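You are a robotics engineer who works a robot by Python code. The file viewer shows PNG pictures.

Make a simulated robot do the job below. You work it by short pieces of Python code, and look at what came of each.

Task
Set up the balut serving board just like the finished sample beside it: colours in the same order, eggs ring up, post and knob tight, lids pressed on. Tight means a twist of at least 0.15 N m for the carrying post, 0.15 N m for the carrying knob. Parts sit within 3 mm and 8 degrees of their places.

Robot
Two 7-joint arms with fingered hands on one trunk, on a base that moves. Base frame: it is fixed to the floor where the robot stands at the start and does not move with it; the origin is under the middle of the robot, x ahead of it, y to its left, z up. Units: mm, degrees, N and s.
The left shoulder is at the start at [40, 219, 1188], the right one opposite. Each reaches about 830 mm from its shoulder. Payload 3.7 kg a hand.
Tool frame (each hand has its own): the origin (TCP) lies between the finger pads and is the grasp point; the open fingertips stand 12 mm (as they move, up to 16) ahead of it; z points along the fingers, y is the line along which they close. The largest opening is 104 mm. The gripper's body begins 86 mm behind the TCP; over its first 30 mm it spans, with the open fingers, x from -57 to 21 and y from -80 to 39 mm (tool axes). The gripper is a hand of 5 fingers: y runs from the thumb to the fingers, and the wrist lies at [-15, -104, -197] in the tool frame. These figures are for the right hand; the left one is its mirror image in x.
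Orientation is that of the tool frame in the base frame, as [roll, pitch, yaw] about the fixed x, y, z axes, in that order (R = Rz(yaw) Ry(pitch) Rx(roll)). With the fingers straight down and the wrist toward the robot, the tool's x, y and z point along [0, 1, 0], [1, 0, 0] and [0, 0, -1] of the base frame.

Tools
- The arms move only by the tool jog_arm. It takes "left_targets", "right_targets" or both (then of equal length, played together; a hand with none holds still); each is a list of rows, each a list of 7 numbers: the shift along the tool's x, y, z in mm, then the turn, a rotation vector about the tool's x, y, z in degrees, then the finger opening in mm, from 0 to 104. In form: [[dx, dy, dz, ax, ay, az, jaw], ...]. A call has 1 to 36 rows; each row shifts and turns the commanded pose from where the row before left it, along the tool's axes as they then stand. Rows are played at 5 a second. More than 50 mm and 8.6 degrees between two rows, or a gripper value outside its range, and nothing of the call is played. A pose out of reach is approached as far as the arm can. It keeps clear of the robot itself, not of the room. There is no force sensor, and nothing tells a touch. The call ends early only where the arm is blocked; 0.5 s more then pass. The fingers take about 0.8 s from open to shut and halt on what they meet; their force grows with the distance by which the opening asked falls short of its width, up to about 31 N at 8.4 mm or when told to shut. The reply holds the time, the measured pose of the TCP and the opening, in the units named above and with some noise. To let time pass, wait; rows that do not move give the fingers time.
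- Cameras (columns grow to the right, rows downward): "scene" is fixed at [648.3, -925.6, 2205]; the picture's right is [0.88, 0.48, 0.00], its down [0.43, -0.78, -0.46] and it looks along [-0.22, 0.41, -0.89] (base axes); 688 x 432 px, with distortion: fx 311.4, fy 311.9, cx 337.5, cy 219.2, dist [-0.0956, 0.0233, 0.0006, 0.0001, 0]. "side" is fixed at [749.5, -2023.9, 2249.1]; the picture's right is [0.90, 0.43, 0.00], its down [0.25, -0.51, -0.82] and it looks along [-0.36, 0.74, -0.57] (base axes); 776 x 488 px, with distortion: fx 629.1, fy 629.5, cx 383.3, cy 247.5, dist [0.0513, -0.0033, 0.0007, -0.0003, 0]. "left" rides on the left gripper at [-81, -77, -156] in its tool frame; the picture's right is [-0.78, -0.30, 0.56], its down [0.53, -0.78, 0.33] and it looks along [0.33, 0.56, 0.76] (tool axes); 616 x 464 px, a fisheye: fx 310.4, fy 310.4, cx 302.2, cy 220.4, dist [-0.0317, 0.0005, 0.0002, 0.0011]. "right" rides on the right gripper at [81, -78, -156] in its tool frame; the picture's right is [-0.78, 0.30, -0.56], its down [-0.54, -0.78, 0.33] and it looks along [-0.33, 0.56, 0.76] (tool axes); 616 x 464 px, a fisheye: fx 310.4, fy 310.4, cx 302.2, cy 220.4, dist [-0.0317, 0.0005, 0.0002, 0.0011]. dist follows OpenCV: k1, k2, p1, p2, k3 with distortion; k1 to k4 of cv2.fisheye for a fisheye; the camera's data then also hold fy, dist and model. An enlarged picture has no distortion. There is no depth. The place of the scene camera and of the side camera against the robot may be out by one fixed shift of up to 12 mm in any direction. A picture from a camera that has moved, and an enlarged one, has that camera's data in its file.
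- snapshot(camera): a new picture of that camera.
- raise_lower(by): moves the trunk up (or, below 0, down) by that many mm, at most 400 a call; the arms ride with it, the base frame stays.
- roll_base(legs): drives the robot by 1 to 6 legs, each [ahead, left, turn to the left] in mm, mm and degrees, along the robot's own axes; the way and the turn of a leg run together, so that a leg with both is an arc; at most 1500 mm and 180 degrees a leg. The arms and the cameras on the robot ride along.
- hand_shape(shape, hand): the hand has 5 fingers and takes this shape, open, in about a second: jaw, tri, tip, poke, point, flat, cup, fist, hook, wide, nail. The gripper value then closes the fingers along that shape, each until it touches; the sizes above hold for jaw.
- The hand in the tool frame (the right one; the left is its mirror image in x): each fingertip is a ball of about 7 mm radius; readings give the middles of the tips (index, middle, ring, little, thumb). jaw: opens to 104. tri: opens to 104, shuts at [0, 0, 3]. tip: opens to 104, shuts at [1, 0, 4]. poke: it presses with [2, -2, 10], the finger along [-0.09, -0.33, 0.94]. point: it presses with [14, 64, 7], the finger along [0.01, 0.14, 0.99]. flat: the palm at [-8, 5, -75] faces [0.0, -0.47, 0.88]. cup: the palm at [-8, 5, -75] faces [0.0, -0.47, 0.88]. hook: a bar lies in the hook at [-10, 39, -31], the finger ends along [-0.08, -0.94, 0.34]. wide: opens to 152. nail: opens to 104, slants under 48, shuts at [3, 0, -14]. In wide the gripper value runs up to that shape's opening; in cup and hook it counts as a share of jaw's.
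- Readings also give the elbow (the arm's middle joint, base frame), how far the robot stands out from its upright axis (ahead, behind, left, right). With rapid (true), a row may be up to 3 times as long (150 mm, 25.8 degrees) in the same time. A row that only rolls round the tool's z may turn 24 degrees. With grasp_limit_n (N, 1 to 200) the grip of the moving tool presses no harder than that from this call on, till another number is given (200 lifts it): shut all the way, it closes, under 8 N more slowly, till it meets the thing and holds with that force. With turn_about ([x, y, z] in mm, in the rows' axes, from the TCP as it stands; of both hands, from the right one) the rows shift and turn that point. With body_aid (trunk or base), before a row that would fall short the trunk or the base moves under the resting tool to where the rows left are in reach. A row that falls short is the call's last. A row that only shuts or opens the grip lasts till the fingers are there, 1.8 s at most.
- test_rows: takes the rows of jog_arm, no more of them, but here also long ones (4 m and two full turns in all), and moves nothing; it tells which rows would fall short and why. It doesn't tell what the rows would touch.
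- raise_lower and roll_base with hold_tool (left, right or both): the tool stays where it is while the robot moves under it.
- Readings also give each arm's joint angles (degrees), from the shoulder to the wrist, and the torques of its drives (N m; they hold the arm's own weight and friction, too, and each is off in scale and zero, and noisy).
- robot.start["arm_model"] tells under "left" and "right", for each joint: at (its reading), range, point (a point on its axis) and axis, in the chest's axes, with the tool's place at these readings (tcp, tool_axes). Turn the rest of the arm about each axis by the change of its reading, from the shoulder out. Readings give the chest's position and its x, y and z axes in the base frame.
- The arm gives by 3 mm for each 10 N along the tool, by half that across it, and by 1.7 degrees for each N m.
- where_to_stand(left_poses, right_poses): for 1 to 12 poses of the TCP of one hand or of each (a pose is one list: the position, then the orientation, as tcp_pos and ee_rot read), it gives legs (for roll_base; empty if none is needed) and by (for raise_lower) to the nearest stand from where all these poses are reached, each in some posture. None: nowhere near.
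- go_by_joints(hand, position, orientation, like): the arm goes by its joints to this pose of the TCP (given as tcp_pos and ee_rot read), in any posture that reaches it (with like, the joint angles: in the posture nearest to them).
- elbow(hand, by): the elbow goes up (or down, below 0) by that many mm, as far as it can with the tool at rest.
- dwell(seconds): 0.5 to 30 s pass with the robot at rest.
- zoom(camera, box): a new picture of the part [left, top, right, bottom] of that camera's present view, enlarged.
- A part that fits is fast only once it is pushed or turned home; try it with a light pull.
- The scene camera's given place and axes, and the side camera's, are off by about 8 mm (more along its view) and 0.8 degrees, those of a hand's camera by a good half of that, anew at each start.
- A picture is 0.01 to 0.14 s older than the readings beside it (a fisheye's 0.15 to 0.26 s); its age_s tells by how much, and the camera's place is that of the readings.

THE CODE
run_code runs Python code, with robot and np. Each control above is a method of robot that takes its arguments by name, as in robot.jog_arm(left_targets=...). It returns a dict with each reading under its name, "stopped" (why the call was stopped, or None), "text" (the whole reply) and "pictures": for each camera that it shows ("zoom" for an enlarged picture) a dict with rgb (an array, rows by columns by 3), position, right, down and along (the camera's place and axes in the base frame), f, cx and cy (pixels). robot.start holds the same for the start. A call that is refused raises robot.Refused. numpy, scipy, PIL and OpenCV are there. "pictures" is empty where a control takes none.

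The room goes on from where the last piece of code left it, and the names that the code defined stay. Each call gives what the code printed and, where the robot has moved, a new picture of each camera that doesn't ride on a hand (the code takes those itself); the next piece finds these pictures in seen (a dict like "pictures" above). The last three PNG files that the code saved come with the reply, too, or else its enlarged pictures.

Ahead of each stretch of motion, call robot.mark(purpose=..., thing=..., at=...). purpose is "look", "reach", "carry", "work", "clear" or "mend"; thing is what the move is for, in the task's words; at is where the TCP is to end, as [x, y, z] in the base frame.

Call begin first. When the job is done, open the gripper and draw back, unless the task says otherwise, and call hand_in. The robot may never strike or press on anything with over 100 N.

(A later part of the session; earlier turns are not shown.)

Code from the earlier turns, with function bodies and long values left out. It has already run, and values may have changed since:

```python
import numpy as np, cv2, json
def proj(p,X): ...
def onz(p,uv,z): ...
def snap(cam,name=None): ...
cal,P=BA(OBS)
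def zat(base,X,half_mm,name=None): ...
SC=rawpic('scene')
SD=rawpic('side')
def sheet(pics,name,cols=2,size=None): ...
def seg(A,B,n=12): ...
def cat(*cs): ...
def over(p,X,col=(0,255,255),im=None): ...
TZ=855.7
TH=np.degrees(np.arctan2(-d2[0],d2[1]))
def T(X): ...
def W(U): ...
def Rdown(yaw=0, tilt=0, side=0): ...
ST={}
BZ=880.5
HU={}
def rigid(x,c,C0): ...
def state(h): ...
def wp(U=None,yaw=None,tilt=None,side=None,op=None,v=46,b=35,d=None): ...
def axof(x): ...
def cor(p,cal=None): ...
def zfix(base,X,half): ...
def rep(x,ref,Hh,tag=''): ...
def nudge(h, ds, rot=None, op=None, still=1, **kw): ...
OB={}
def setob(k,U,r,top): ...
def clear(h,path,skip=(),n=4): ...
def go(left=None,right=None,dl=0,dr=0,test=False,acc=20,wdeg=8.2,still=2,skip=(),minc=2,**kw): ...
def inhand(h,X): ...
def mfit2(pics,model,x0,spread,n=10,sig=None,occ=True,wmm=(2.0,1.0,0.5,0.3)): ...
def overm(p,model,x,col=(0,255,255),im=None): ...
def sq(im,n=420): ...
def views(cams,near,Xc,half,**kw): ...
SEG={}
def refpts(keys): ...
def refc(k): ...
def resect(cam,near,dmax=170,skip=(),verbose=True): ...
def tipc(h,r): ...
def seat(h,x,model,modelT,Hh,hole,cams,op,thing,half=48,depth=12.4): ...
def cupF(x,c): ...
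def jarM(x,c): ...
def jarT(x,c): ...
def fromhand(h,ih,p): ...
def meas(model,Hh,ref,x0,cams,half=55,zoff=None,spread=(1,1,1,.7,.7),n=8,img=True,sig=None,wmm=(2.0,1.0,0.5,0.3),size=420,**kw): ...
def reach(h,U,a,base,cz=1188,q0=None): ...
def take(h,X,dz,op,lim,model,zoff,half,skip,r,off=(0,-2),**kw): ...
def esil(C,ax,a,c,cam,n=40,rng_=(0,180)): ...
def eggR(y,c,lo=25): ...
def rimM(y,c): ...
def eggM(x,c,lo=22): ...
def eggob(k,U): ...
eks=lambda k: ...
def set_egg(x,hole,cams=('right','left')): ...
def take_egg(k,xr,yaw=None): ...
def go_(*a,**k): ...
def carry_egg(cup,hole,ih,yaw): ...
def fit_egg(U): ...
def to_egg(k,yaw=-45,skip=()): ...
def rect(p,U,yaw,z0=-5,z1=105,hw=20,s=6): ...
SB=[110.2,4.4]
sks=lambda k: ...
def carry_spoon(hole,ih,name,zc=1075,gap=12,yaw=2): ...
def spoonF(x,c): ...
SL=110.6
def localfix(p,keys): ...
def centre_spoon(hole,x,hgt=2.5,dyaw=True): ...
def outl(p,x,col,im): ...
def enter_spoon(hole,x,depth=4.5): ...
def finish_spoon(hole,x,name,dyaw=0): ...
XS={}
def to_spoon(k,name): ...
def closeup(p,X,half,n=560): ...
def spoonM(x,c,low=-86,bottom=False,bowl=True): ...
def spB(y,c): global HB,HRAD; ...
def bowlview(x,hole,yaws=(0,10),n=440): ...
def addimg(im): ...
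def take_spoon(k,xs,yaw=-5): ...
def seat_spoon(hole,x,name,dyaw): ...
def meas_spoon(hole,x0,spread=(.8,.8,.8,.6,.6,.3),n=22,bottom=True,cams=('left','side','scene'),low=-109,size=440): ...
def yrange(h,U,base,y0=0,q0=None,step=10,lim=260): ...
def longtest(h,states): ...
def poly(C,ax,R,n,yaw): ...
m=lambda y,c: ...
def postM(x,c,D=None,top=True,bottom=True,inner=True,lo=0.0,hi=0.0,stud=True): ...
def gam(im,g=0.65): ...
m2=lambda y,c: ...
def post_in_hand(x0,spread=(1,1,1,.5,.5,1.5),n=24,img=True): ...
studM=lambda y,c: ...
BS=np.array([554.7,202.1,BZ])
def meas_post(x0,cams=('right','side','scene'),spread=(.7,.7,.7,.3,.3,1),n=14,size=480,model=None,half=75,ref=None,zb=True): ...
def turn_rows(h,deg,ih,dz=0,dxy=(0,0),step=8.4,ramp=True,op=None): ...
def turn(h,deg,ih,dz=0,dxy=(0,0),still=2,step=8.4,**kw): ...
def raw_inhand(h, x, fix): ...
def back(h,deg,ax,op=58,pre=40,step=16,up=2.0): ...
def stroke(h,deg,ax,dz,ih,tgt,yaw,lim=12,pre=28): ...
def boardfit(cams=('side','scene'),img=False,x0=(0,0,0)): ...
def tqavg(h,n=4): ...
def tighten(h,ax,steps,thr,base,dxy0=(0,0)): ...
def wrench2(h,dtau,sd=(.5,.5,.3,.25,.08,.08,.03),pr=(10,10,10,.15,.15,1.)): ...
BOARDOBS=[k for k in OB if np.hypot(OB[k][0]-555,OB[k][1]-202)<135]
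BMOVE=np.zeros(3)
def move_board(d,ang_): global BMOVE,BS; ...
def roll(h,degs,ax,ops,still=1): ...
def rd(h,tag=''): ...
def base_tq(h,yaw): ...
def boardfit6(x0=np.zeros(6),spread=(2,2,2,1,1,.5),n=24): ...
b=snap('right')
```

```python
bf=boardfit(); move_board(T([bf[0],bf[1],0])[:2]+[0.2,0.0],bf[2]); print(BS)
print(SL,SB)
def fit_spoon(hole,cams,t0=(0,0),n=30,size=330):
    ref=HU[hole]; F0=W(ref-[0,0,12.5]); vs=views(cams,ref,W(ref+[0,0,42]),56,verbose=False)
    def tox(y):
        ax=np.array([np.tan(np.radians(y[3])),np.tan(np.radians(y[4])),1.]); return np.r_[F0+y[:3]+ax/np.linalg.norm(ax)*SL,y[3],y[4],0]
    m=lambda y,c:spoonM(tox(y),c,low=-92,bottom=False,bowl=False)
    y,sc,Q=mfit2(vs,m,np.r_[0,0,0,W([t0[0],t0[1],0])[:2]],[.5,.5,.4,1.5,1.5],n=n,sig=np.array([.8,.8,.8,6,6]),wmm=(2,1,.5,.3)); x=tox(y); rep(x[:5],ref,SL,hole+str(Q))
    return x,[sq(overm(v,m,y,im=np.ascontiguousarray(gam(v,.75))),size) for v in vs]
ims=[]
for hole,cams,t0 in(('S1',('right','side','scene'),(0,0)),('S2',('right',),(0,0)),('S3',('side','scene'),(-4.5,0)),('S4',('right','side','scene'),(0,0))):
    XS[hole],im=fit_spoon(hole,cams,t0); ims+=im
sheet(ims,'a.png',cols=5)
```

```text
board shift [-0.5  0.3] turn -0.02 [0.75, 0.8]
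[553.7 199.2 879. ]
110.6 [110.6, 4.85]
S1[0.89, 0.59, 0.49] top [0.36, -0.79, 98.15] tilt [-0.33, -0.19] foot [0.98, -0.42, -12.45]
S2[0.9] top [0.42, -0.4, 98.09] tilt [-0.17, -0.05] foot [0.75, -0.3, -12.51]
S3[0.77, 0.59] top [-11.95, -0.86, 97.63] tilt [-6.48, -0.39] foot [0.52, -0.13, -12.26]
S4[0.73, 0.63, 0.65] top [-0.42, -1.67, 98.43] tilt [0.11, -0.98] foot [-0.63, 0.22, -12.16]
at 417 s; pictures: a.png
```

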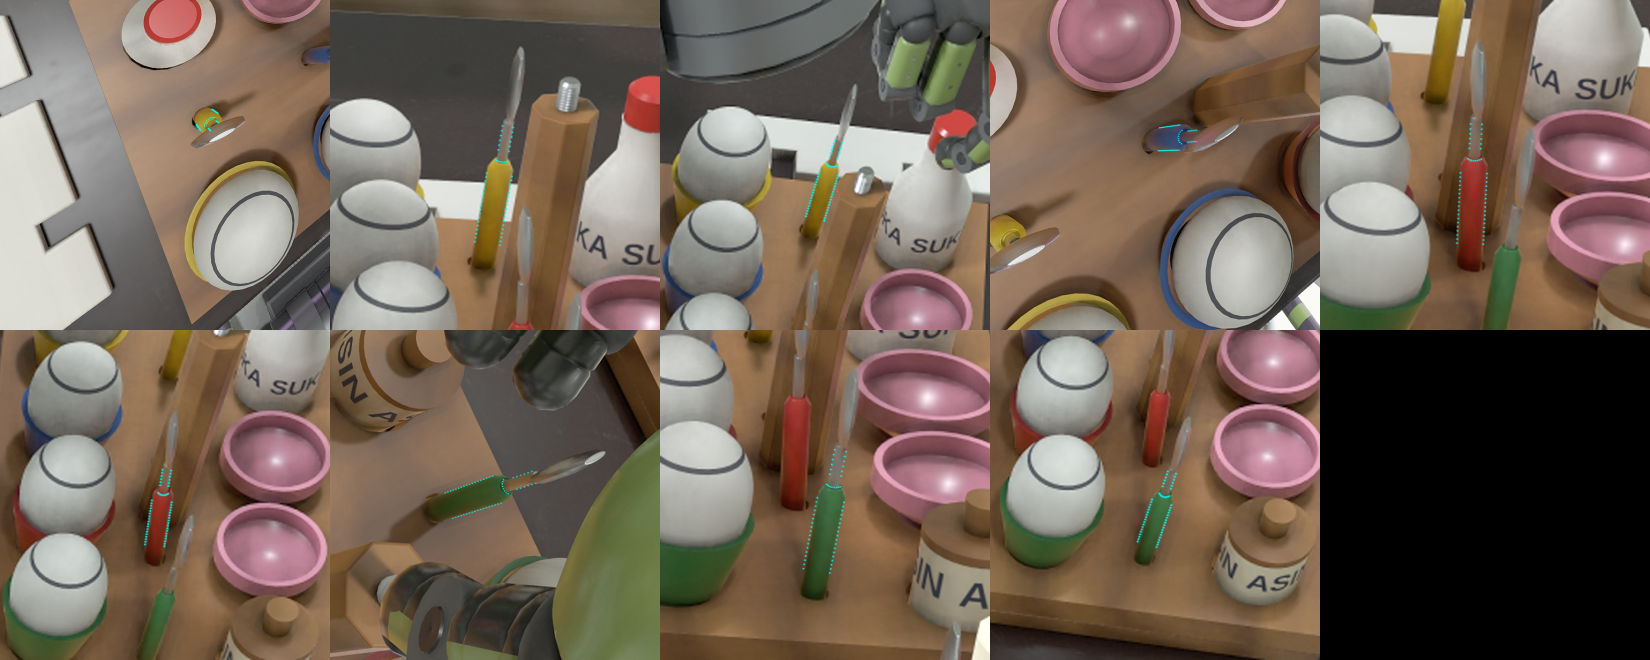

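```python
setob('mypost',BS,12.6,BZ+125); setob('mystud',BS,4,BZ+137); BOARDOBS+=['mypost','mystud']
for hole in('S1','S2','S3','S4'):
    U=T(XS[hole][:3]); setob('sp_'+hole,U,4,U[2]); setob('sp_'+hole+'a',U+[0,7,0],4,U[2]-5); setob('sp_'+hole+'b',U-[0,7,0],4,U[2]-5)
S3=HU['S3']; robot.mark(purpose='mend',thing='red spoon',at=W(S3+[25,0,90]).tolist())
H0=np.array([S3[0]+4,S3[1]-1,998])
W1=[wp([S3[0]+6,S3[1]-1,1046],yaw=0,tilt=0,side=0,op=56,b=12),wp(H0,v=22)]
PP=go(right=W1+[wp([H0[0],H0[1],969]),wp(d=[21,0,0])],test=True,skip=('sp_S3','sp_S3a','sp_S3b'))
go(right=W1)
x3,ims=fit_spoon('S3',('right','side','scene'),(-6.4,-.4),n=16,size=480)
b=resect('right',S3); print('in hand',np.round(raw_inhand('right',x3,b['fix']),1),np.round(raw_inhand('right',W(S3+[0,0,90]),b['fix']),1))
sheet(ims+[sq(gam(zfix(b,x3[:3]-[0,0,12],22)),480)],'a.png',cols=4)
```

```text
right clearance [('mypost', 13), ('eggC3u', 19), ('mystud', 19), ('eggC3t', 22)]
hand to hand 98
15 every row is in reach
right U [554.8, 165.8, 998.6] ang [0.03, -0.1, 0.3] open 55.0 q [109, 22, -110, 118, -118, 76, -77]
  off by [-0.5, 0.3, 0.6, 0.0, -0.1, 0.3]
S3[0.77, 0.75, 0.56] top [-11.77, 0.91, 97.9] tilt [-6.41, 0.37] foot [0.57, 0.18, -12.0]
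  right fix [1.96, -0.93, -0.5, -0.03, 0.03, 0.05] [0.03, 0.05, 0.11] ['dish1', 'f0', 'f1', 'f2', 'f3', 'k0', 'k1', 'k2', 'k3', 'l1', 'r0', 'r1', 'r2']
in hand [  0.  -13.6  22.2] [-0.9 -1.8 30.1]
at 420 s; pictures: scene, side, a.png
```

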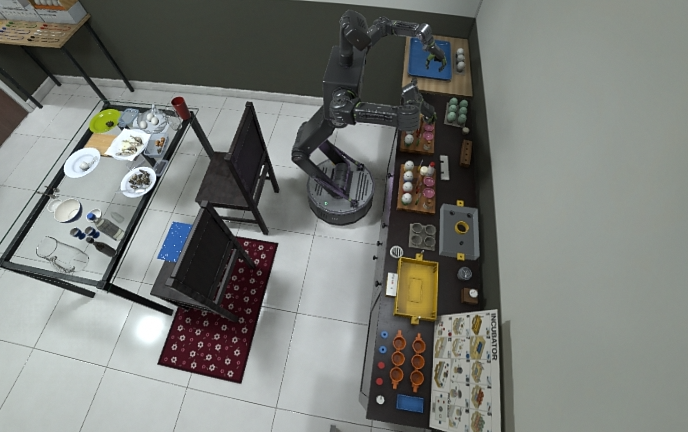

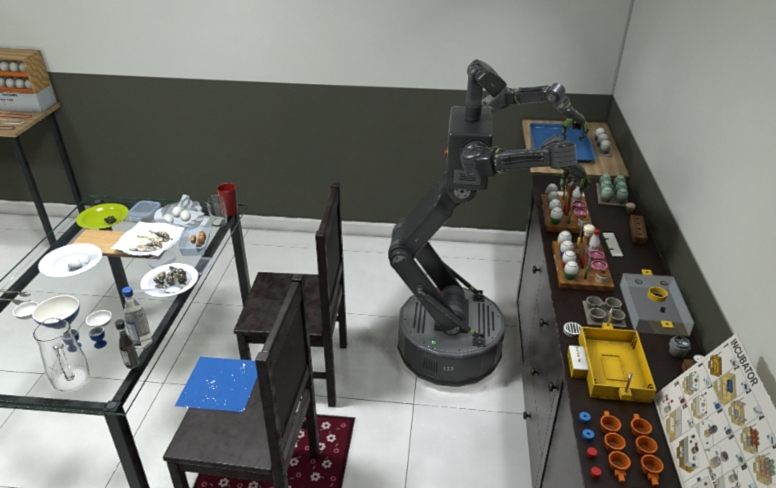

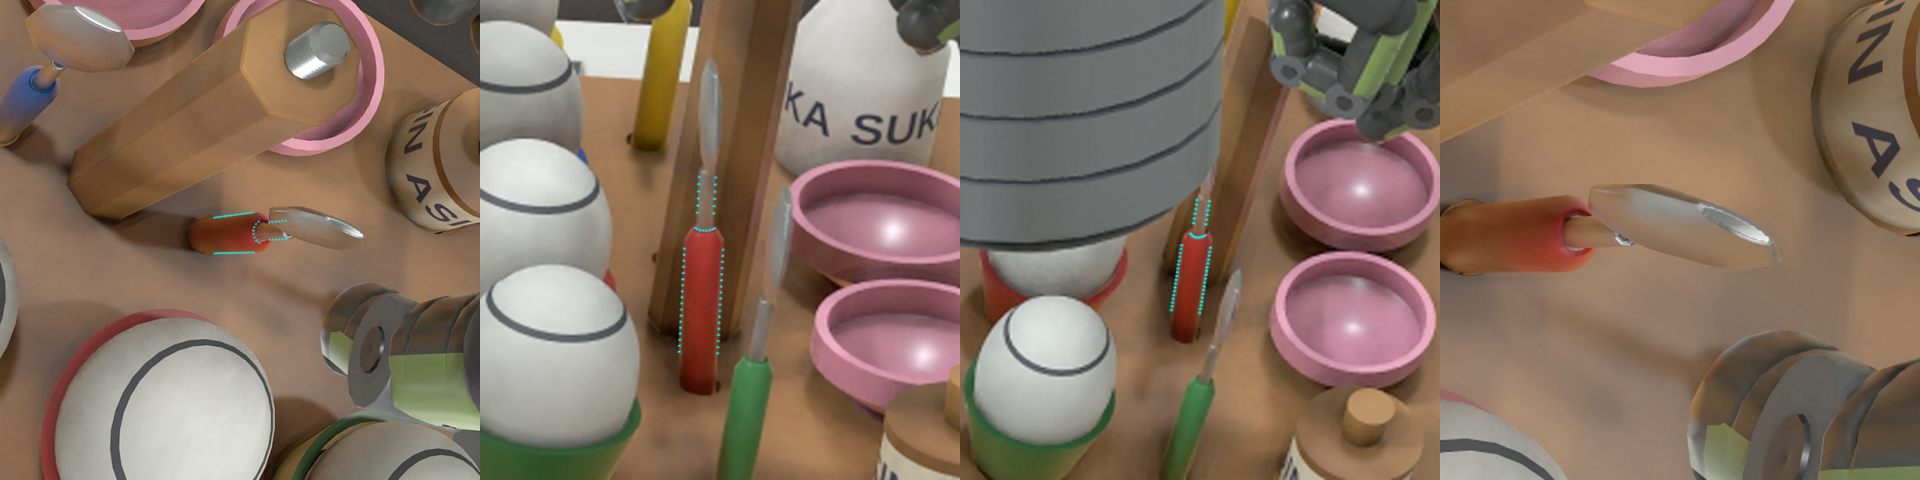

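```python
go(right=[wp(d=[3,-0.3,-20],v=18,b=6),wp(d=[6,0,-8.5],v=10,b=3),wp(d=[13,0,0],v=2.6)],skip=('sp_S3','sp_S3a','sp_S3b'),still=3)
x3,ims=fit_spoon('S3',('side','scene'),(-1,0),n=20,size=480)
b=resect('right',S3); print('in hand',np.round(raw_inhand('right',x3,b['fix']),1))
sheet(ims+[sq(gam(zfix(b,x3[:3]-[0,0,12],30)),480)],'a.png',cols=3)
```

```text
right U [577.1, 165.1, 970.9] ang [0.03, -0.1, 0.3] open 55.0 q [106, 21, -112, 114, -122, 72, -78]
  off by [0.3, -0.3, 0.8, 0.0, 0.0, 0.0]
S3[0.64, 0.67] top [0.19, -1.27, 97.09] tilt [-0.05, -0.64] foot [0.3, -0.04, -13.5]
  right fix [-0.96, 0.88, -0.42, 0.02, 0.04, -0.05] [0.04, 0.05, 0.09] ['dish1', 'f0', 'f1', 'f2', 'k0', 'k1', 'k2', 'k3', 'l1', 'r0', 'r1']
in hand [  1.2 -26.2  -4.7]
at 422 s; pictures: scene, side, a.png
```

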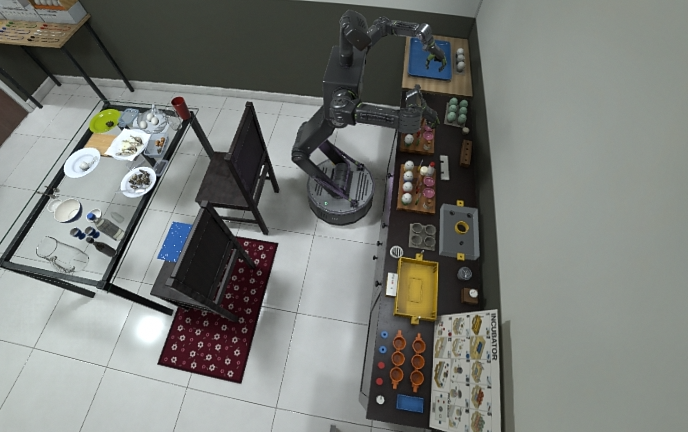

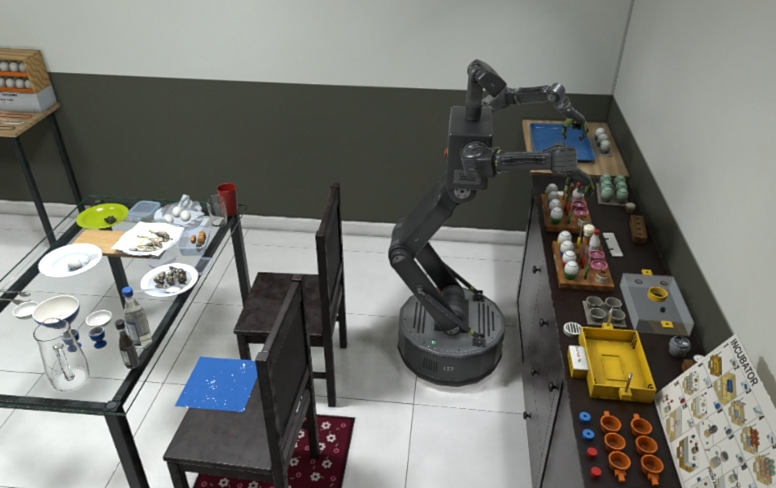

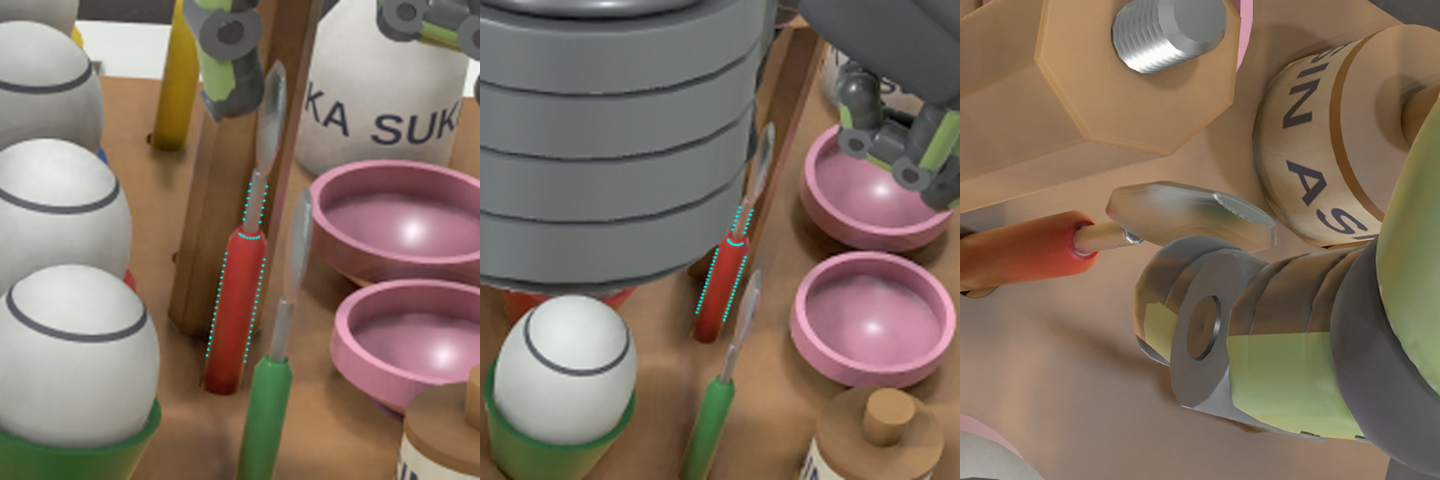

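```python
def bowlview2(bl,x,yaws=(-8,0,8),n=440,half=14):
    zb=zfix(bl,x[:3]-[0,0,5],half); im=np.ascontiguousarray(gam(zb))
    for yw,col in zip(yaws,((0,255,255),(255,0,255),(255,255,0))):
        a=np.radians(yw+TH+BMOVE[2]); e=np.array([-np.sin(a),np.cos(a),0]); uv=proj(cor(zb),[x[:3]+e*9,x[:3]-e*9]); d=uv[1]-uv[0]; print(yw,round(np.degrees(np.arctan2(d[1],d[0])),1),end='; ')
        nrm=np.array([d[1],-d[0]])/np.linalg.norm(d); uv=uv+nrm*50; cv2.line(im,*[tuple(int(round(t*16)) for t in q) for q in uv],col,1,cv2.LINE_AA,4)
    print(); return sq(im,n)
XS['S3']=x3; U=T(x3[:3]); hole='S3'; setob('sp_'+hole,U,4,U[2]); setob('sp_'+hole+'a',U+[0,7,0],4,U[2]-5); setob('sp_'+hole+'b',U-[0,7,0],4,U[2]-5)
ims=[bowlview2(b,XS[k],n=600) for k in('S3','S2','S1')]
xp,vs=meas_post(np.r_[W(BS+[0,0,125]),0,0,15],spread=(.3,.3,.3,.1,.1,4),n=16)
sheet(ims,'b.png',cols=3)
K0=W([820.5,255.8,875]); bl=snap('left')
sheet([gam(zat(SC,K0,32)),gam(zat(SD,K0,32)),gam(zat(SC,P['s_knob']-[0,0,18],30)),gam(zat(SD,P['s_knob']-[0,0,18],30))],'c.png',cols=2)
```

```text
-8 37.4; 0 28.9; 8 19.9; 
-8 36.6; 0 29.0; 8 21.4; 
-8 35.7; 0 29.0; 8 22.7; 
[0.7, 0.43, 0.4, 0.37] yaw 16.0 top [-0.56, 0.01, 125.01] tilt [-0.19, 0.04] foot [-0.14, -0.07, 0.01]
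at 422 s; pictures: a.png, b.png, c.png
```

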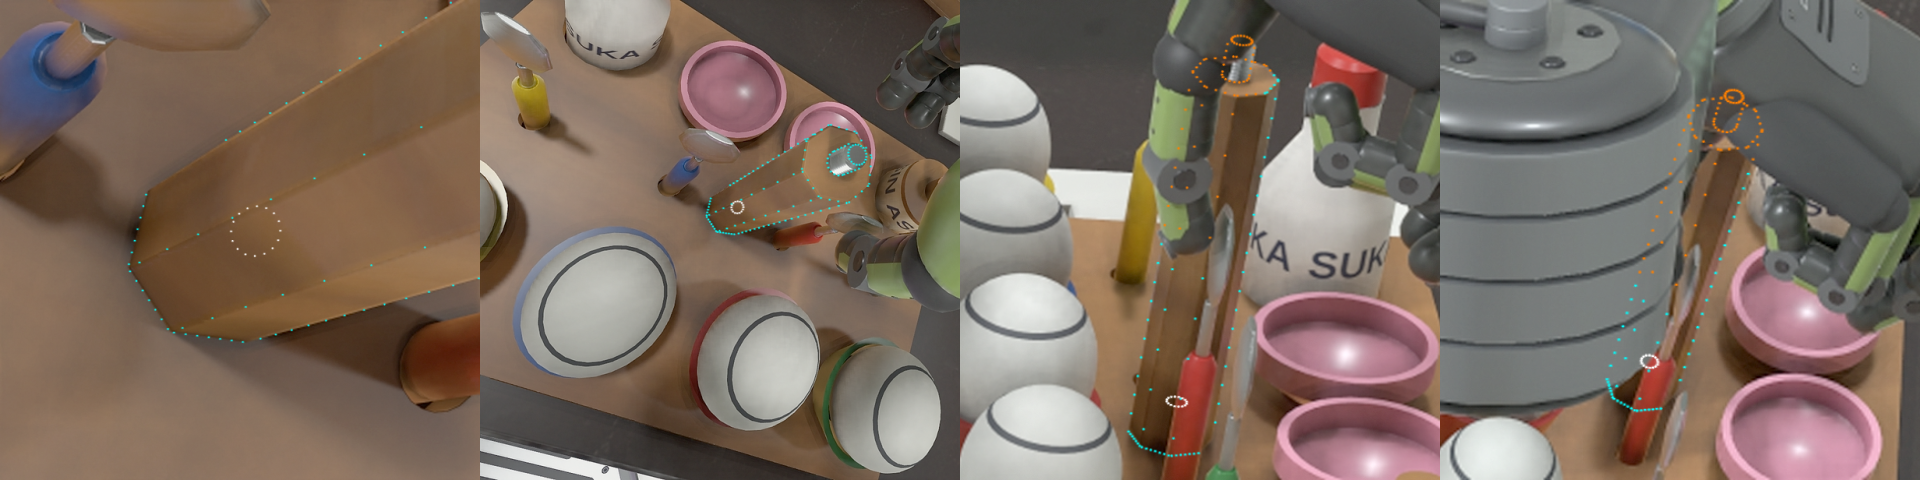

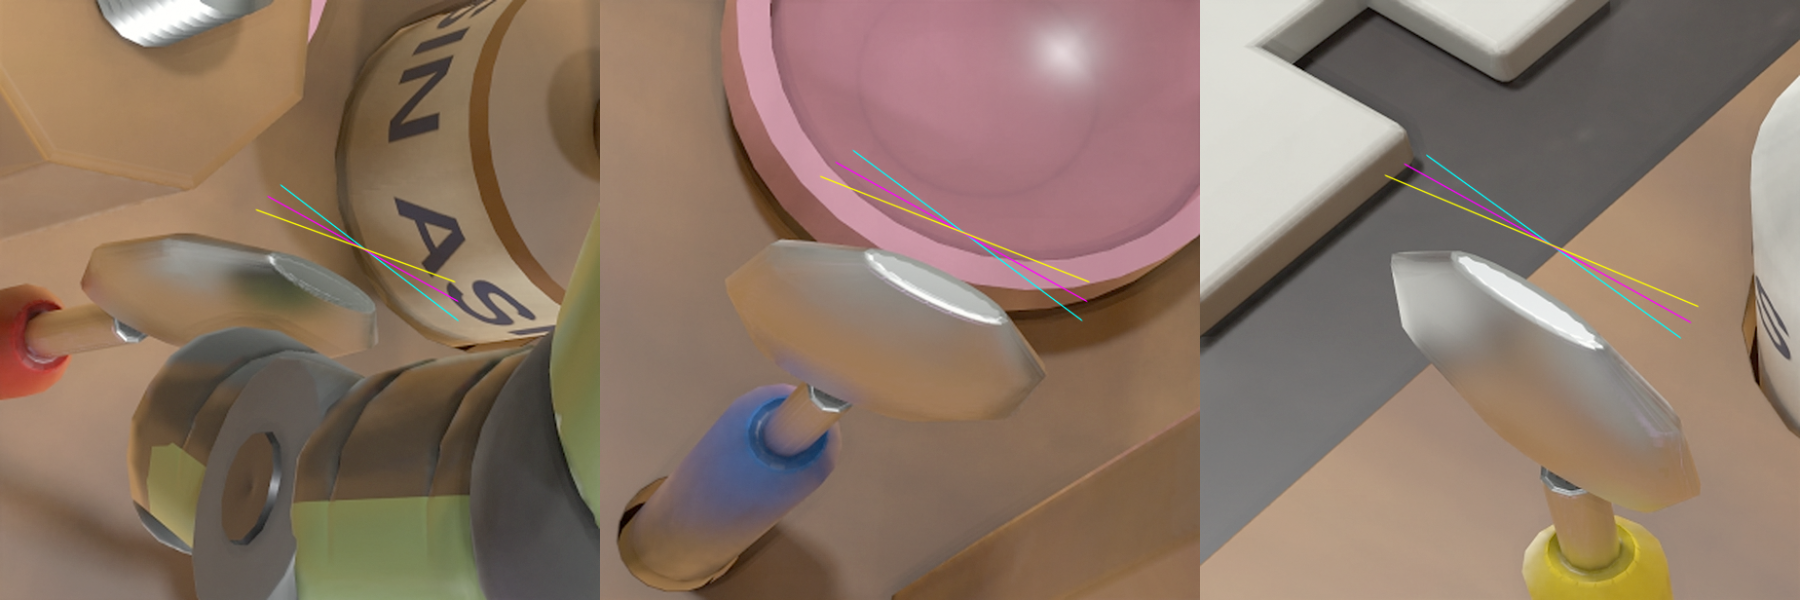

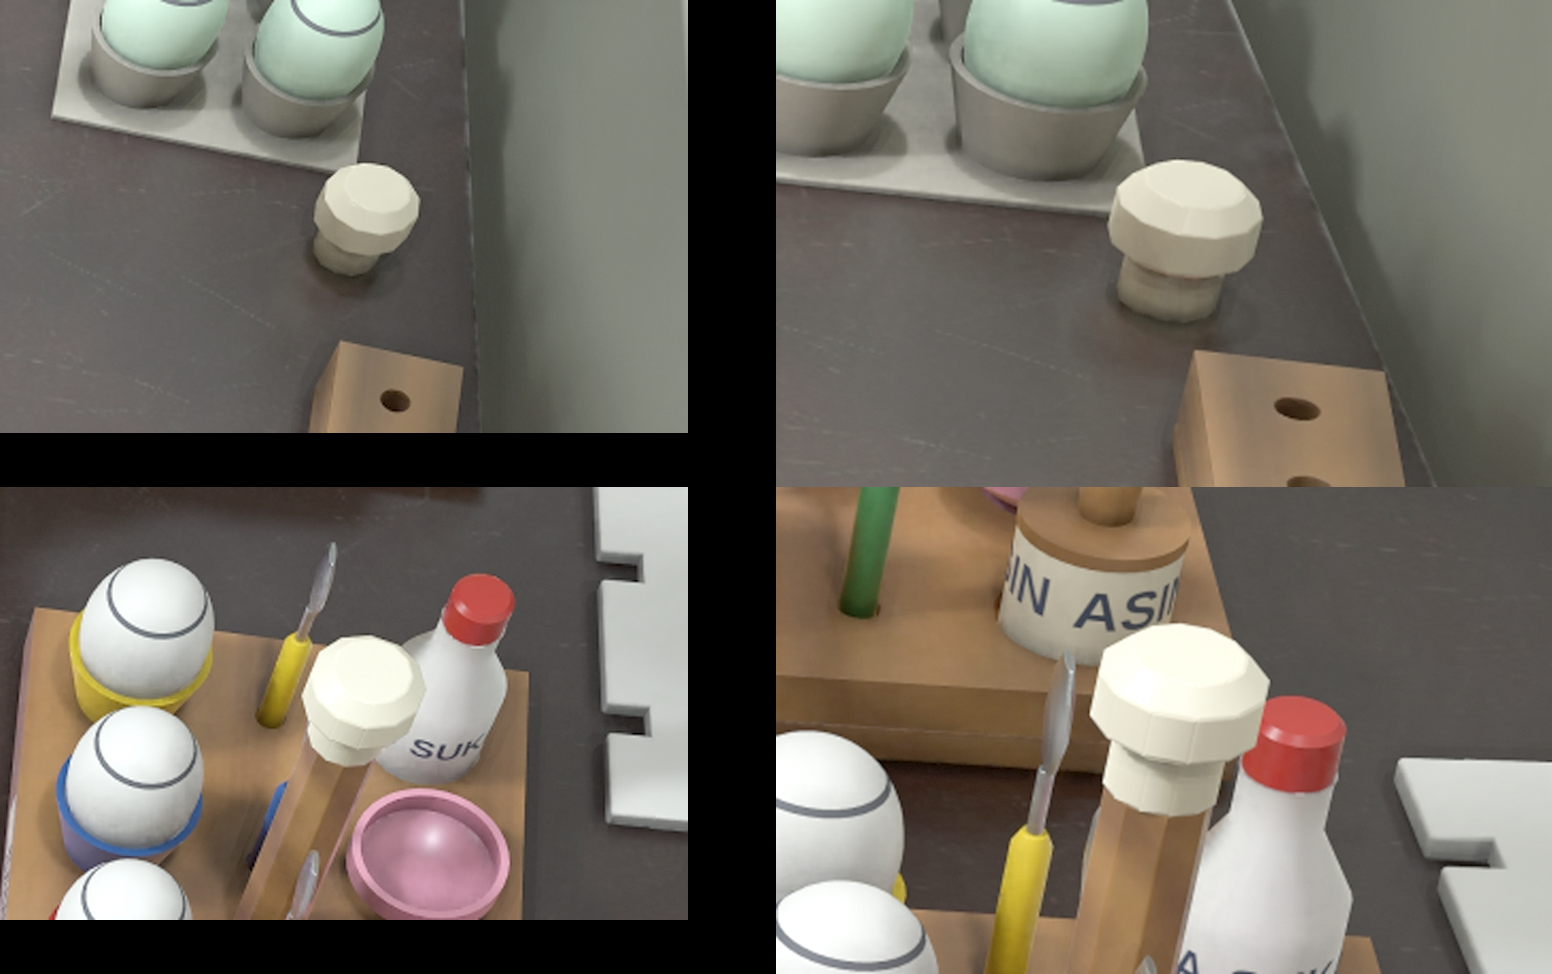

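```python
KD=dict(r0=13.5,R=18.0,h1=4.5,h2=14.5,r2=12.5,H=32.0,hn=24.0)
def knobM(x,c,D=None,neck=True,top=True,nb=3):
    D=D or KD; C=np.array(x[:3]); ax=axof(x); z=ax/np.linalg.norm(ax); n=12; cs=[]
    V0,N,_=poly(C,z,D['r0'],n,x[5]); V1=poly(C-z*D['h1'],z,D['R'],n,x[5])[0]; V2=V1-z*(D['h2']-D['h1']); V3=poly(C-z*D['H'],z,D['r2'],n,x[5])[0]
    f=np.einsum('ij,ij->i',c-V1,N); k=int(f.argmax()); vis=f>0
    if top: cs+=[seg(V0[i],V0[(i+1)%n],3) for i in range(n)]
    cs+=[seg(V1[(k+i)%n],V1[(k+i+1)%n],4) for i in range(-4,5)]
    cs+=[seg(V2[(k+i)%n],V2[(k+i+1)%n],5) for i in range(-2,3)]
    a=k-2-int(vis[(k-3)%n]); b=k+3+int(vis[(k+3)%n]); cs+=[seg(V1[i%n],V2[i%n],6) for i in(a,b)]
    if neck:
        cs+=[seg(V3[(k+i)%n],V3[(k+i+1)%n],4) for i in range(-(nb//2),nb//2+1)]
    return cat(*cs)
ims=[];KF={}
for nm,X0 in(('loose',W([821,255.5,886])),('sample',P['s_knob'])):
    vs=views(('side','scene'),None,X0-[0,0,16],26)
    m=lambda y,c:knobM(np.r_[y[:3],0,0,y[3]],c,dict(r0=y[4],R=y[5],h1=y[6],h2=y[7],r2=y[8],H=y[9]),nb=5); res=[]
    for yw in(0,10,20):
        res.append(mfit2(vs,m,np.r_[X0,yw,13.5,18,4.5,14.5,12.5,32],[1.5,1.5,1.5,4,.5,.4,.6,.8,.4,.8],n=14,wmm=(3,2,1,.5),occ=False))
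    o=max(res,key=lambda o:o[1]); KF[nm]=o[0]; print(nm,np.round(T(o[0][:3]),1),np.round(o[0][3:],2).tolist(),o[1:]); ims+=[sq(over(p,m(o[0],cor(p)['position'])[0],(255,0,0)),480) for p in vs]
sheet(ims,'a.png',cols=4)
```

```text
loose [820.8 252.8 891. ] [13.64, 12.8, 18.55, 6.15, 12.67, 12.34, 29.72] (0.31, [0.28, 0.34])
sample [ 565.5 -174.9 1038.2] [-14.76, 13.41, 19.11, 6.0, 17.52, 13.15, 35.53] (0.7, [0.74, 0.66])
at 422 s; pictures: a.png
```

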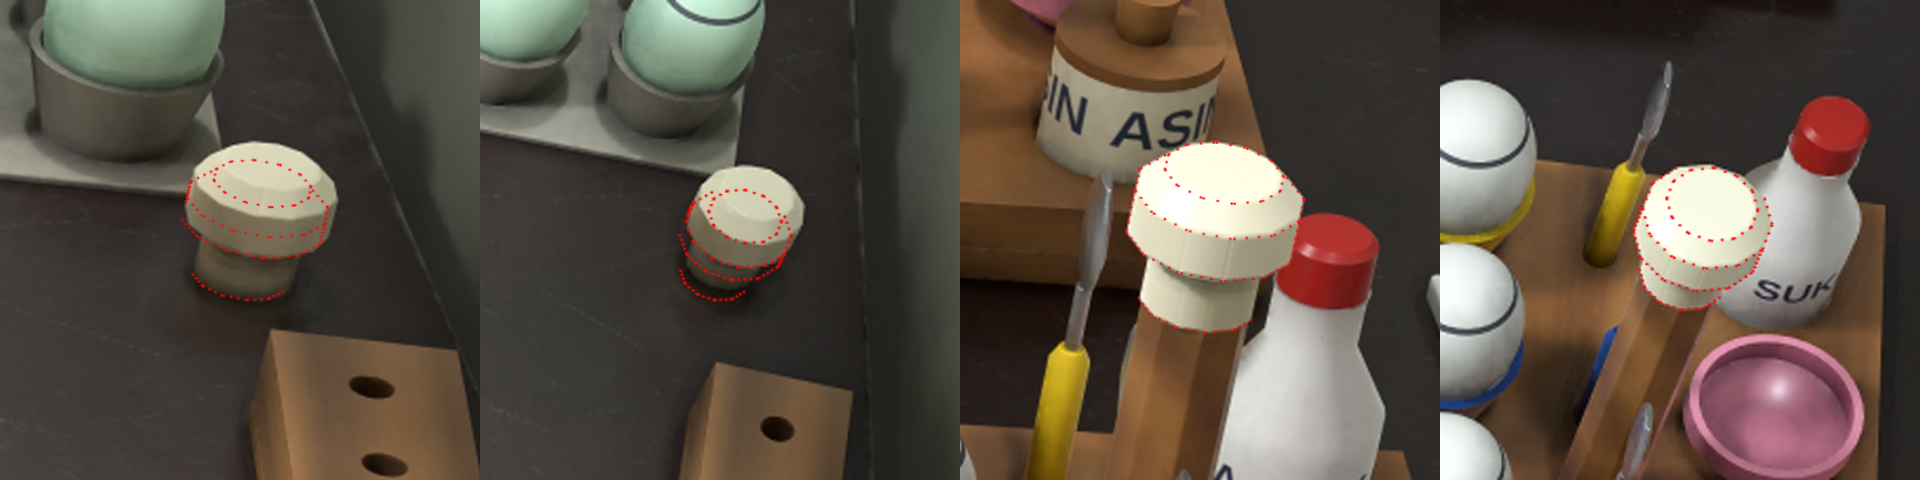

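```python
KD=dict(r0=13.4,R=19.05,h1=6.0,h2=17.5,r2=13.1,H=35.3)
X0=W([823,261,889.5]); vs=views(('side','scene'),None,X0-[0,0,16],26)
m=lambda y,c:knobM(np.r_[y[:3],0,0,y[3]],c,nb=5)
o=max([mfit2(vs,m,np.r_[X0,yw],[2,3,2,4],n=16,wmm=(4,2,1,.5),occ=False) for yw in(0,10,20)],key=lambda o:o[1]); print(np.round(T(o[0][:3]),1),o[0][3],o[1:])
xk=np.r_[o[0][:3],0,0,o[0][3]]; UK=T(xk[:3]); setob('knob',UK,19.1,UK[2])
sheet([sq(over(p,m(o[0],cor(p)['position'])[0],(255,0,0)),480) for p in vs],'a.png',cols=2)
for y in(-45,-30,-15,0,15):
    s=np.r_[UK+[0,0,-8],y,0,0,56]; print(y,clear('left',s[None],skip=('knob',)), round(reach('left',s[:3],[y,0,0],(111,192,0),cz=1187)[1],1))
```

```text
[826.5 267.3 888.5] -5.697674387667804 (0.74, [0.69, 0.79])
-45 [('wall', 7), ('g_egg01', 13), ('rack', 32), ('g_egg00', 39)] 13.1
-30 [('wall', 7), ('g_egg01', 20), ('g_egg00', 40), ('rack', 41)] 0.0
-15 [('wall', 4), ('g_egg01', 20), ('g_egg00', 44), ('rack', 52)] 0.0
0 [('wall', 5), ('g_egg01', 16), ('g_egg00', 51), ('rack', 62)] 0.0
15 [('wall', 4), ('g_egg01', 10), ('g_egg00', 51), ('rack', 59)] 0.0
at 422 s; pictures: a.png
```

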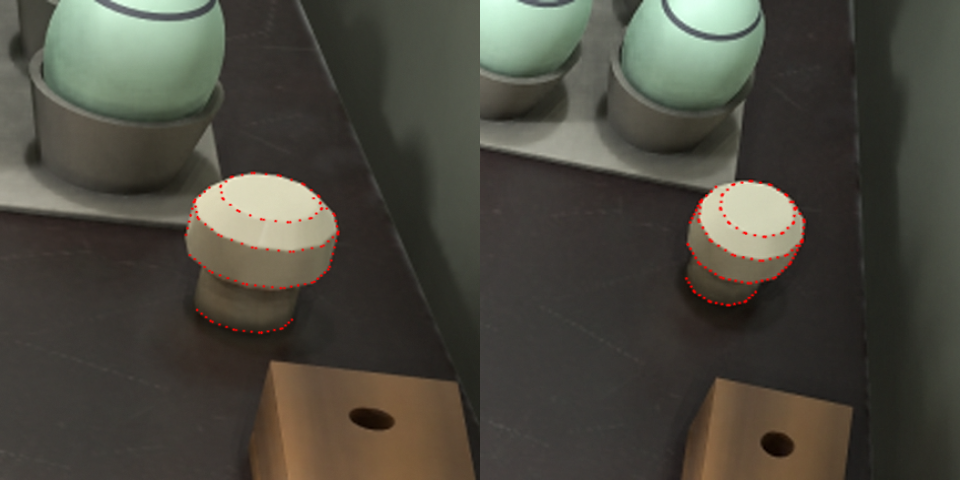

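```python
vs=views(('side','scene'),None,W([880,267,TZ]),50)
m=lambda y,c:seg(W([y[0]-y[1],207,TZ]),W([y[0]+y[1],327,TZ]),30)
for v in vs:
    o=mfit2([v],m,[897,0],[4,1],n=16,wmm=(5,2,1,.5),occ=False); print(v['cam'],o)
sheet([over(v,m(o[0],None)[0],(255,0,0),np.ascontiguousarray(gam(v))) for v in vs],'a.png')
for y,t in((-35.7,0),(-35.7,4),(-20.7,4),(-5.7,5)):
    s=np.r_[UK+[0,0,-8]+Rdown(y)@[0,1.5,0],y,t,0,50]; print(y,t,clear('left',s[None],skip=('knob',)), longtest('left',[np.r_[s[:3]+[-20,0,100],s[3:]],s]).split('\n')[0])
```

```text
side (array([887.2,   0.1]), 0.59, [0.59])
scene (array([891.4,  -0.6]), 0.45, [0.45])
-35.7 0 [('wall', 7), ('g_egg01', 19), ('rack', 37), ('g_egg00', 41)] left hand would fall short: row 2 (row 2: the arm is stretched; short by 11.0 mm and 0.0 degrees; the last pose is in reach with the trunk moved by -50.0 mm; with body_aid the robot looks for a place from which the rows are in reach)
-35.7 4 [('wall', 10), ('g_egg01', 15), ('g_egg00', 35), ('rack', 39)] every row is in reach
-20.7 4 [('wall', 8), ('g_egg01', 20), ('g_egg00', 39), ('rack', 49)] every row is in reach
-5.7 5 [('wall', 8), ('g_egg01', 15), ('g_egg00', 46), ('rack', 59)] every row is in reach
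at 422 s; pictures: scene, side, a.png
```

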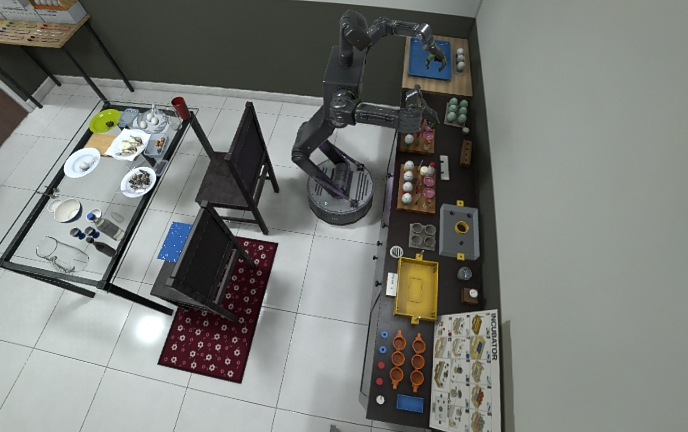

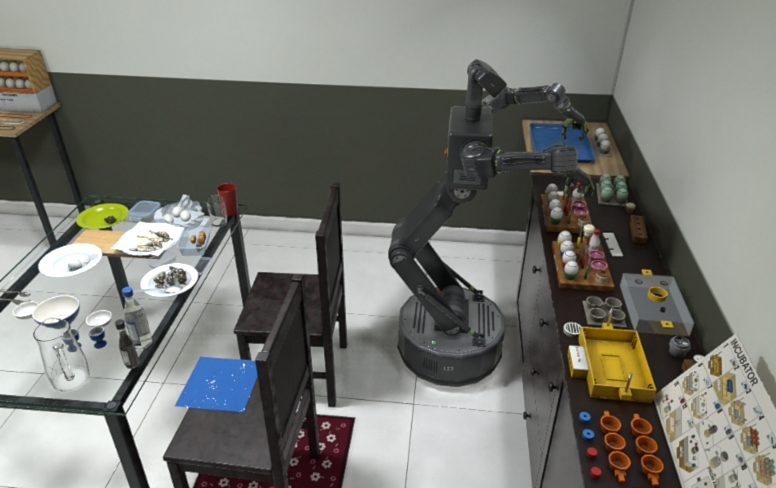

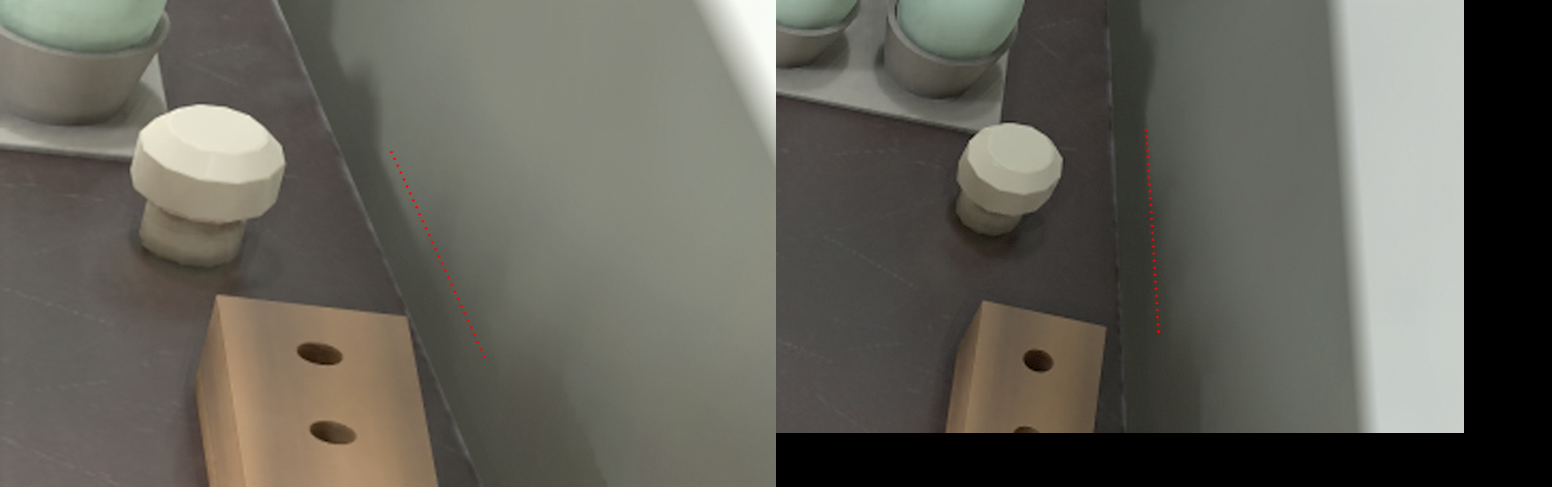

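```python
bl=snap('left'); br=snap('right')
def line_plane(p,X0,vr=(200,340)):
    m=lambda y,c:seg(W([897,vr[0],y[0]-y[1]]),W([897,vr[1],y[0]+y[1]]),30)
    z=zfix(p,W([897,np.mean(vr),X0]),90); o=mfit2([z],m,[X0,0],[12,1],n=20,sig=np.array([50,5.]),wmm=(14,6,2,1),occ=False); c=T(cor(z)['position'])
    return o,c,over(z,m(o[0],None)[0],(255,0,0))
z0=T(onz(SC,(497,120),0)); res=[]
print([ (c,np.round(T(cor(p)['position']))) for c,p in(('side',SD),('scene',SC),('left',bl),('right',br))])
sheet([over(p,np.vstack([W([897,v,z]) for v in range(100,600,20) for z in(900,950,1000,1050,1100)]),(255,0,0)) for p in(bl,zat(SC,W([897,300,1000]),250))],'a.png')
```

```text
[('side', array([   59., -2162.,  2253.])), ('scene', array([  316., -1092.,  2214.])), ('left', array([ 509.,  446., 1222.])), ('right', array([ 500.,  245., 1124.]))]
at 422 s; pictures: a.png
```

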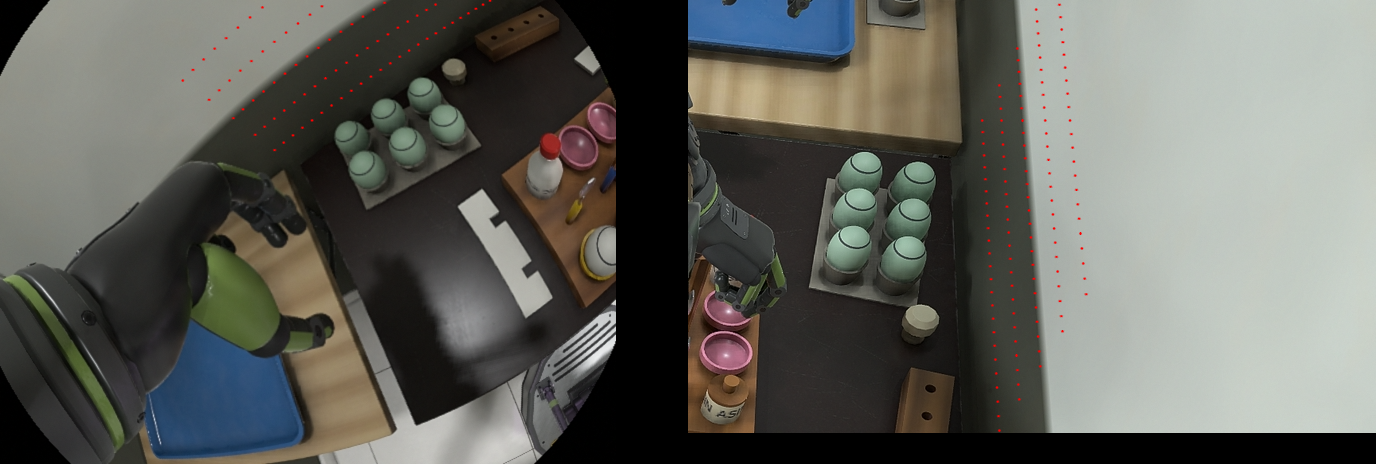

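```python
vs=[zat(bl,W([897,270,1005]),80),zat(br,W([897,270,1005]),80)]+views(('scene','side'),None,W([897,270,1005]),80)
for v in vs:
    q=cor(v); zs=np.arange(960,1050,0.5); im=np.asarray(v['rgb']).astype(np.float32).mean(2); prof=[]
    for z in zs:
        uv=proj(q,np.array([W([897,vv,z]) for vv in range(230,311,10)])).astype(np.float32); prof.append(cv2.remap(im,uv[:,0][None],uv[:,1][None],cv2.INTER_LINEAR).mean())
    prof=np.array(prof); g=np.convolve(np.gradient(prof),np.ones(9)/9,'same'); g[:8]=g[-8:]=0; zc=zs[g.argmax()]; c=T(q['position']); print(v['cam'],zc,'slope',round((zc-c[2])/(897-c[0]),2),round(g.max(),1))
```

```text
left 1003.5 slope -0.56 2.9
right 999.0 slope -0.32 2.5
scene 1009.0 slope -2.06 3.4
side 1008.5 slope -1.48 3.5
at 422 s; pictures: 2198_zoom.png, 2199_zoom.png, 2200_zoom.png
```

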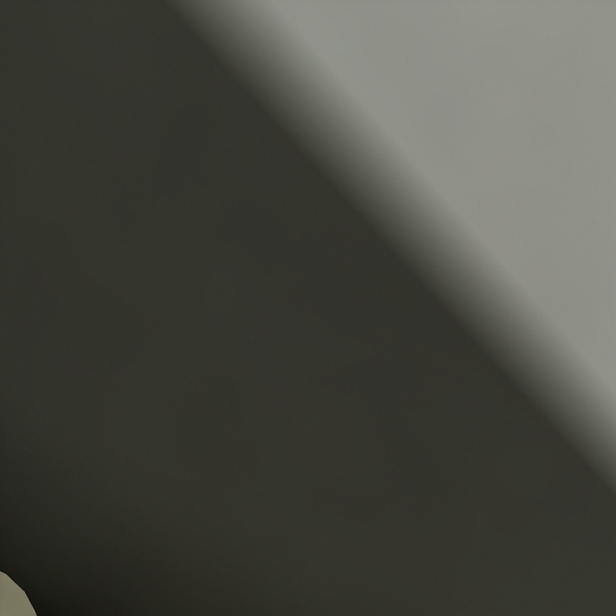

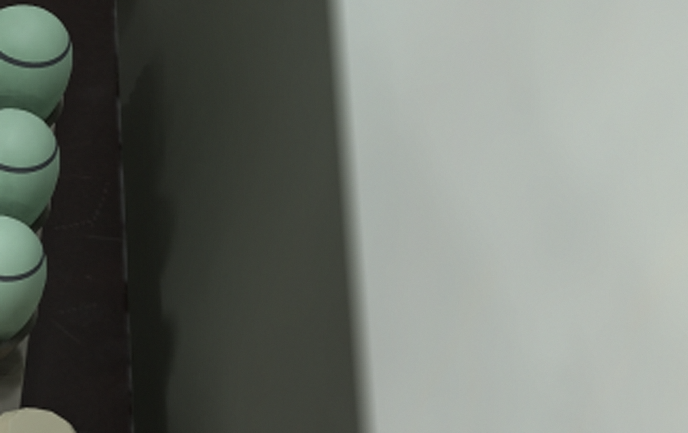

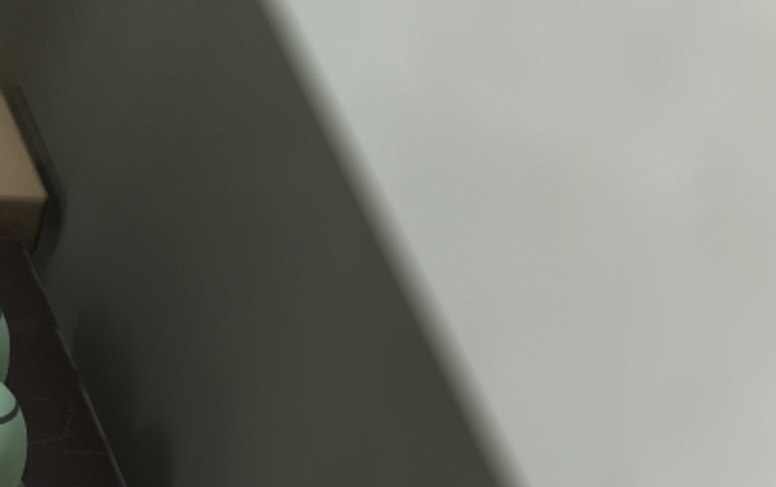

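```python
WALL=897
YK=-5.7; GK=UK+[0,0,0.7-7.5]-Rdown(YK)@np.array([0.5,-1.8,0])
WL_=[wp(GK+[-45,25,100],yaw=YK,tilt=0,side=0,op=54,b=50),wp(GK+[-6,0,32],v=30)]
WR_=[wp(d=[-12,0,4],v=14,b=6),wp(d=[0,-3,95],v=34,b=25),wp([440,-120,1085],yaw=-10,op=46,b=60),wp([400,-370,1010],yaw=-25)]
go(left=WL_,right=WR_,dl=5,test=True,skip=('sp_S3','sp_S3a','sp_S3b'))
```

```text
left clearance [('wall', 13), ('knob', 17), ('g_egg01', 38), ('g_egg00', 40)]
right clearance [('mypost', 13), ('mystud', 20), ('eggC3u', 25), ('eggC3t', 29)]
hand to hand 161
20 right hand would fall short: row 11 (row 11: joint 4 at its end (1 is at the shoulder); short by 35.0 mm and 1.0 degrees; another posture of the arm reaches the last pose; with body_aid the robot looks for a place from which the rows are in reach)
left fingertips at the last pose, as now bent (base frame): [[728.0, 517.0, 910.0], [724.0, 535.0, 910.0], [680.0, 541.0, 970.0], [675.0, 552.0, 976.0], [657.0, 510.0, 911.0]]
right fingertips at the last pose, as now bent (base frame): [[533.0, -215.0, 1005.0], [531.0, -233.0, 1005.0], [487.0, -245.0, 1064.0], [485.0, -255.0, 1071.0], [461.0, -216.0, 1006.0]]
at 422 s; pictures: scene, side
```

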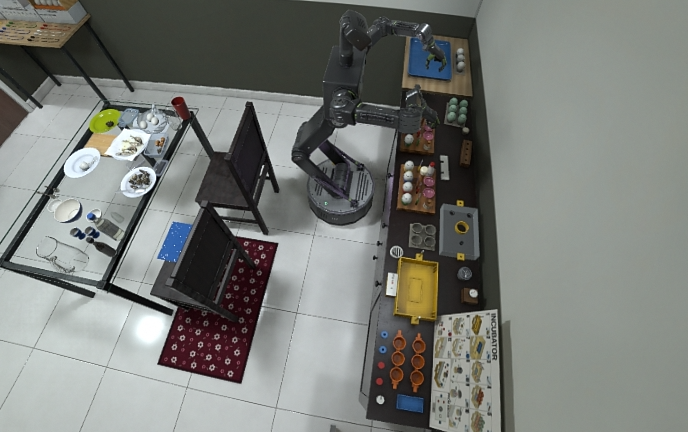

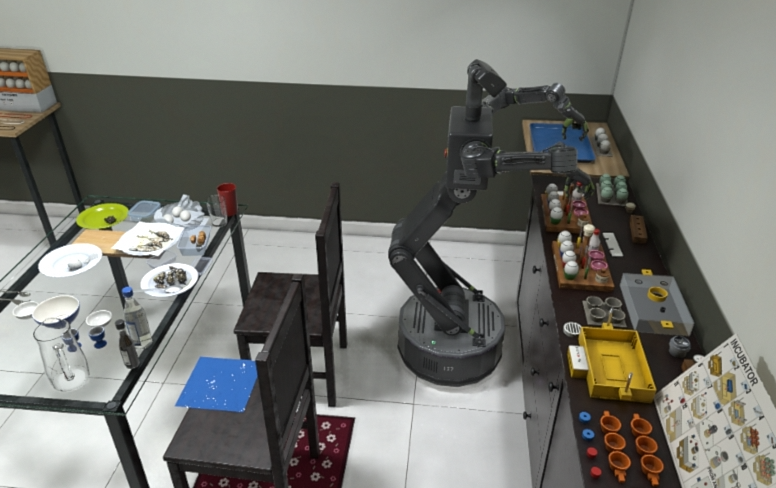

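```python
setob('s_post',np.array([565.5,-175,0]),20,1040)
WR_=[wp(d=[-12,0,4],v=14,b=6),wp(d=[0,-3,105],v=34,b=25),wp([545,-230,1090],yaw=-15,op=46,b=70),wp([410,-430,1020],yaw=-40)]
PP=go(left=WL_,right=WR_,dl=5,test=True,skip=('sp_S3','sp_S3a','sp_S3b'))
robot.mark(purpose='reach',thing='carrying knob',at=W(GK).tolist())
go(left=WL_,right=WR_,dl=5,skip=('sp_S3','sp_S3a','sp_S3b'))
b=snap('left'); z=zat(b,xk[:3]-[0,0,14],36)
m=lambda y,c:knobM(np.r_[y[:3],0,0,y[3]],c)
o=mfit2([z],m,np.r_[xk[:3],xk[5]],[2.5,2.5,1,2],n=24,wmm=(5,2.5,1,.4)); print(np.round(T(o[0][:3]),1),np.round(o[0][3:],2),o[1:],'in hand',np.round(inhand('left',o[0][:3]),1))
sheet([b['rgb'],overm(z,m,o[0],(255,0,0))],'a.png')
```

```text
left clearance [('wall', 13), ('knob', 17), ('g_egg01', 38), ('g_egg00', 40)]
right clearance [('mypost', 13), ('mystud', 20), ('eggC3u', 25), ('eggC3t', 29)]
hand to hand 159
22 every row is in reach
left U [823.6, 265.5, 913.2] ang [-5.57, -0.0, -0.2] open 54.2 q [74, 7, -66, 41, 46, -58, 30]
  off by [1.4, -1.1, -0.5, 0.1, -0.0, -0.2]
right U [408.6, -429.2, 1019.0] ang [-40.07, 0.3, 0.4] open 46.2 q [124, 117, -104, 110, -118, 79, -148]
  off by [-1.4, 0.8, -1.0, -0.1, 0.4, 0.1]
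[825.6 267.5 886.8] [-5.4] (0.82, [0.82]) in hand [ 2.3  1.7 26.3]
at 427 s; pictures: scene, side, a.png
```

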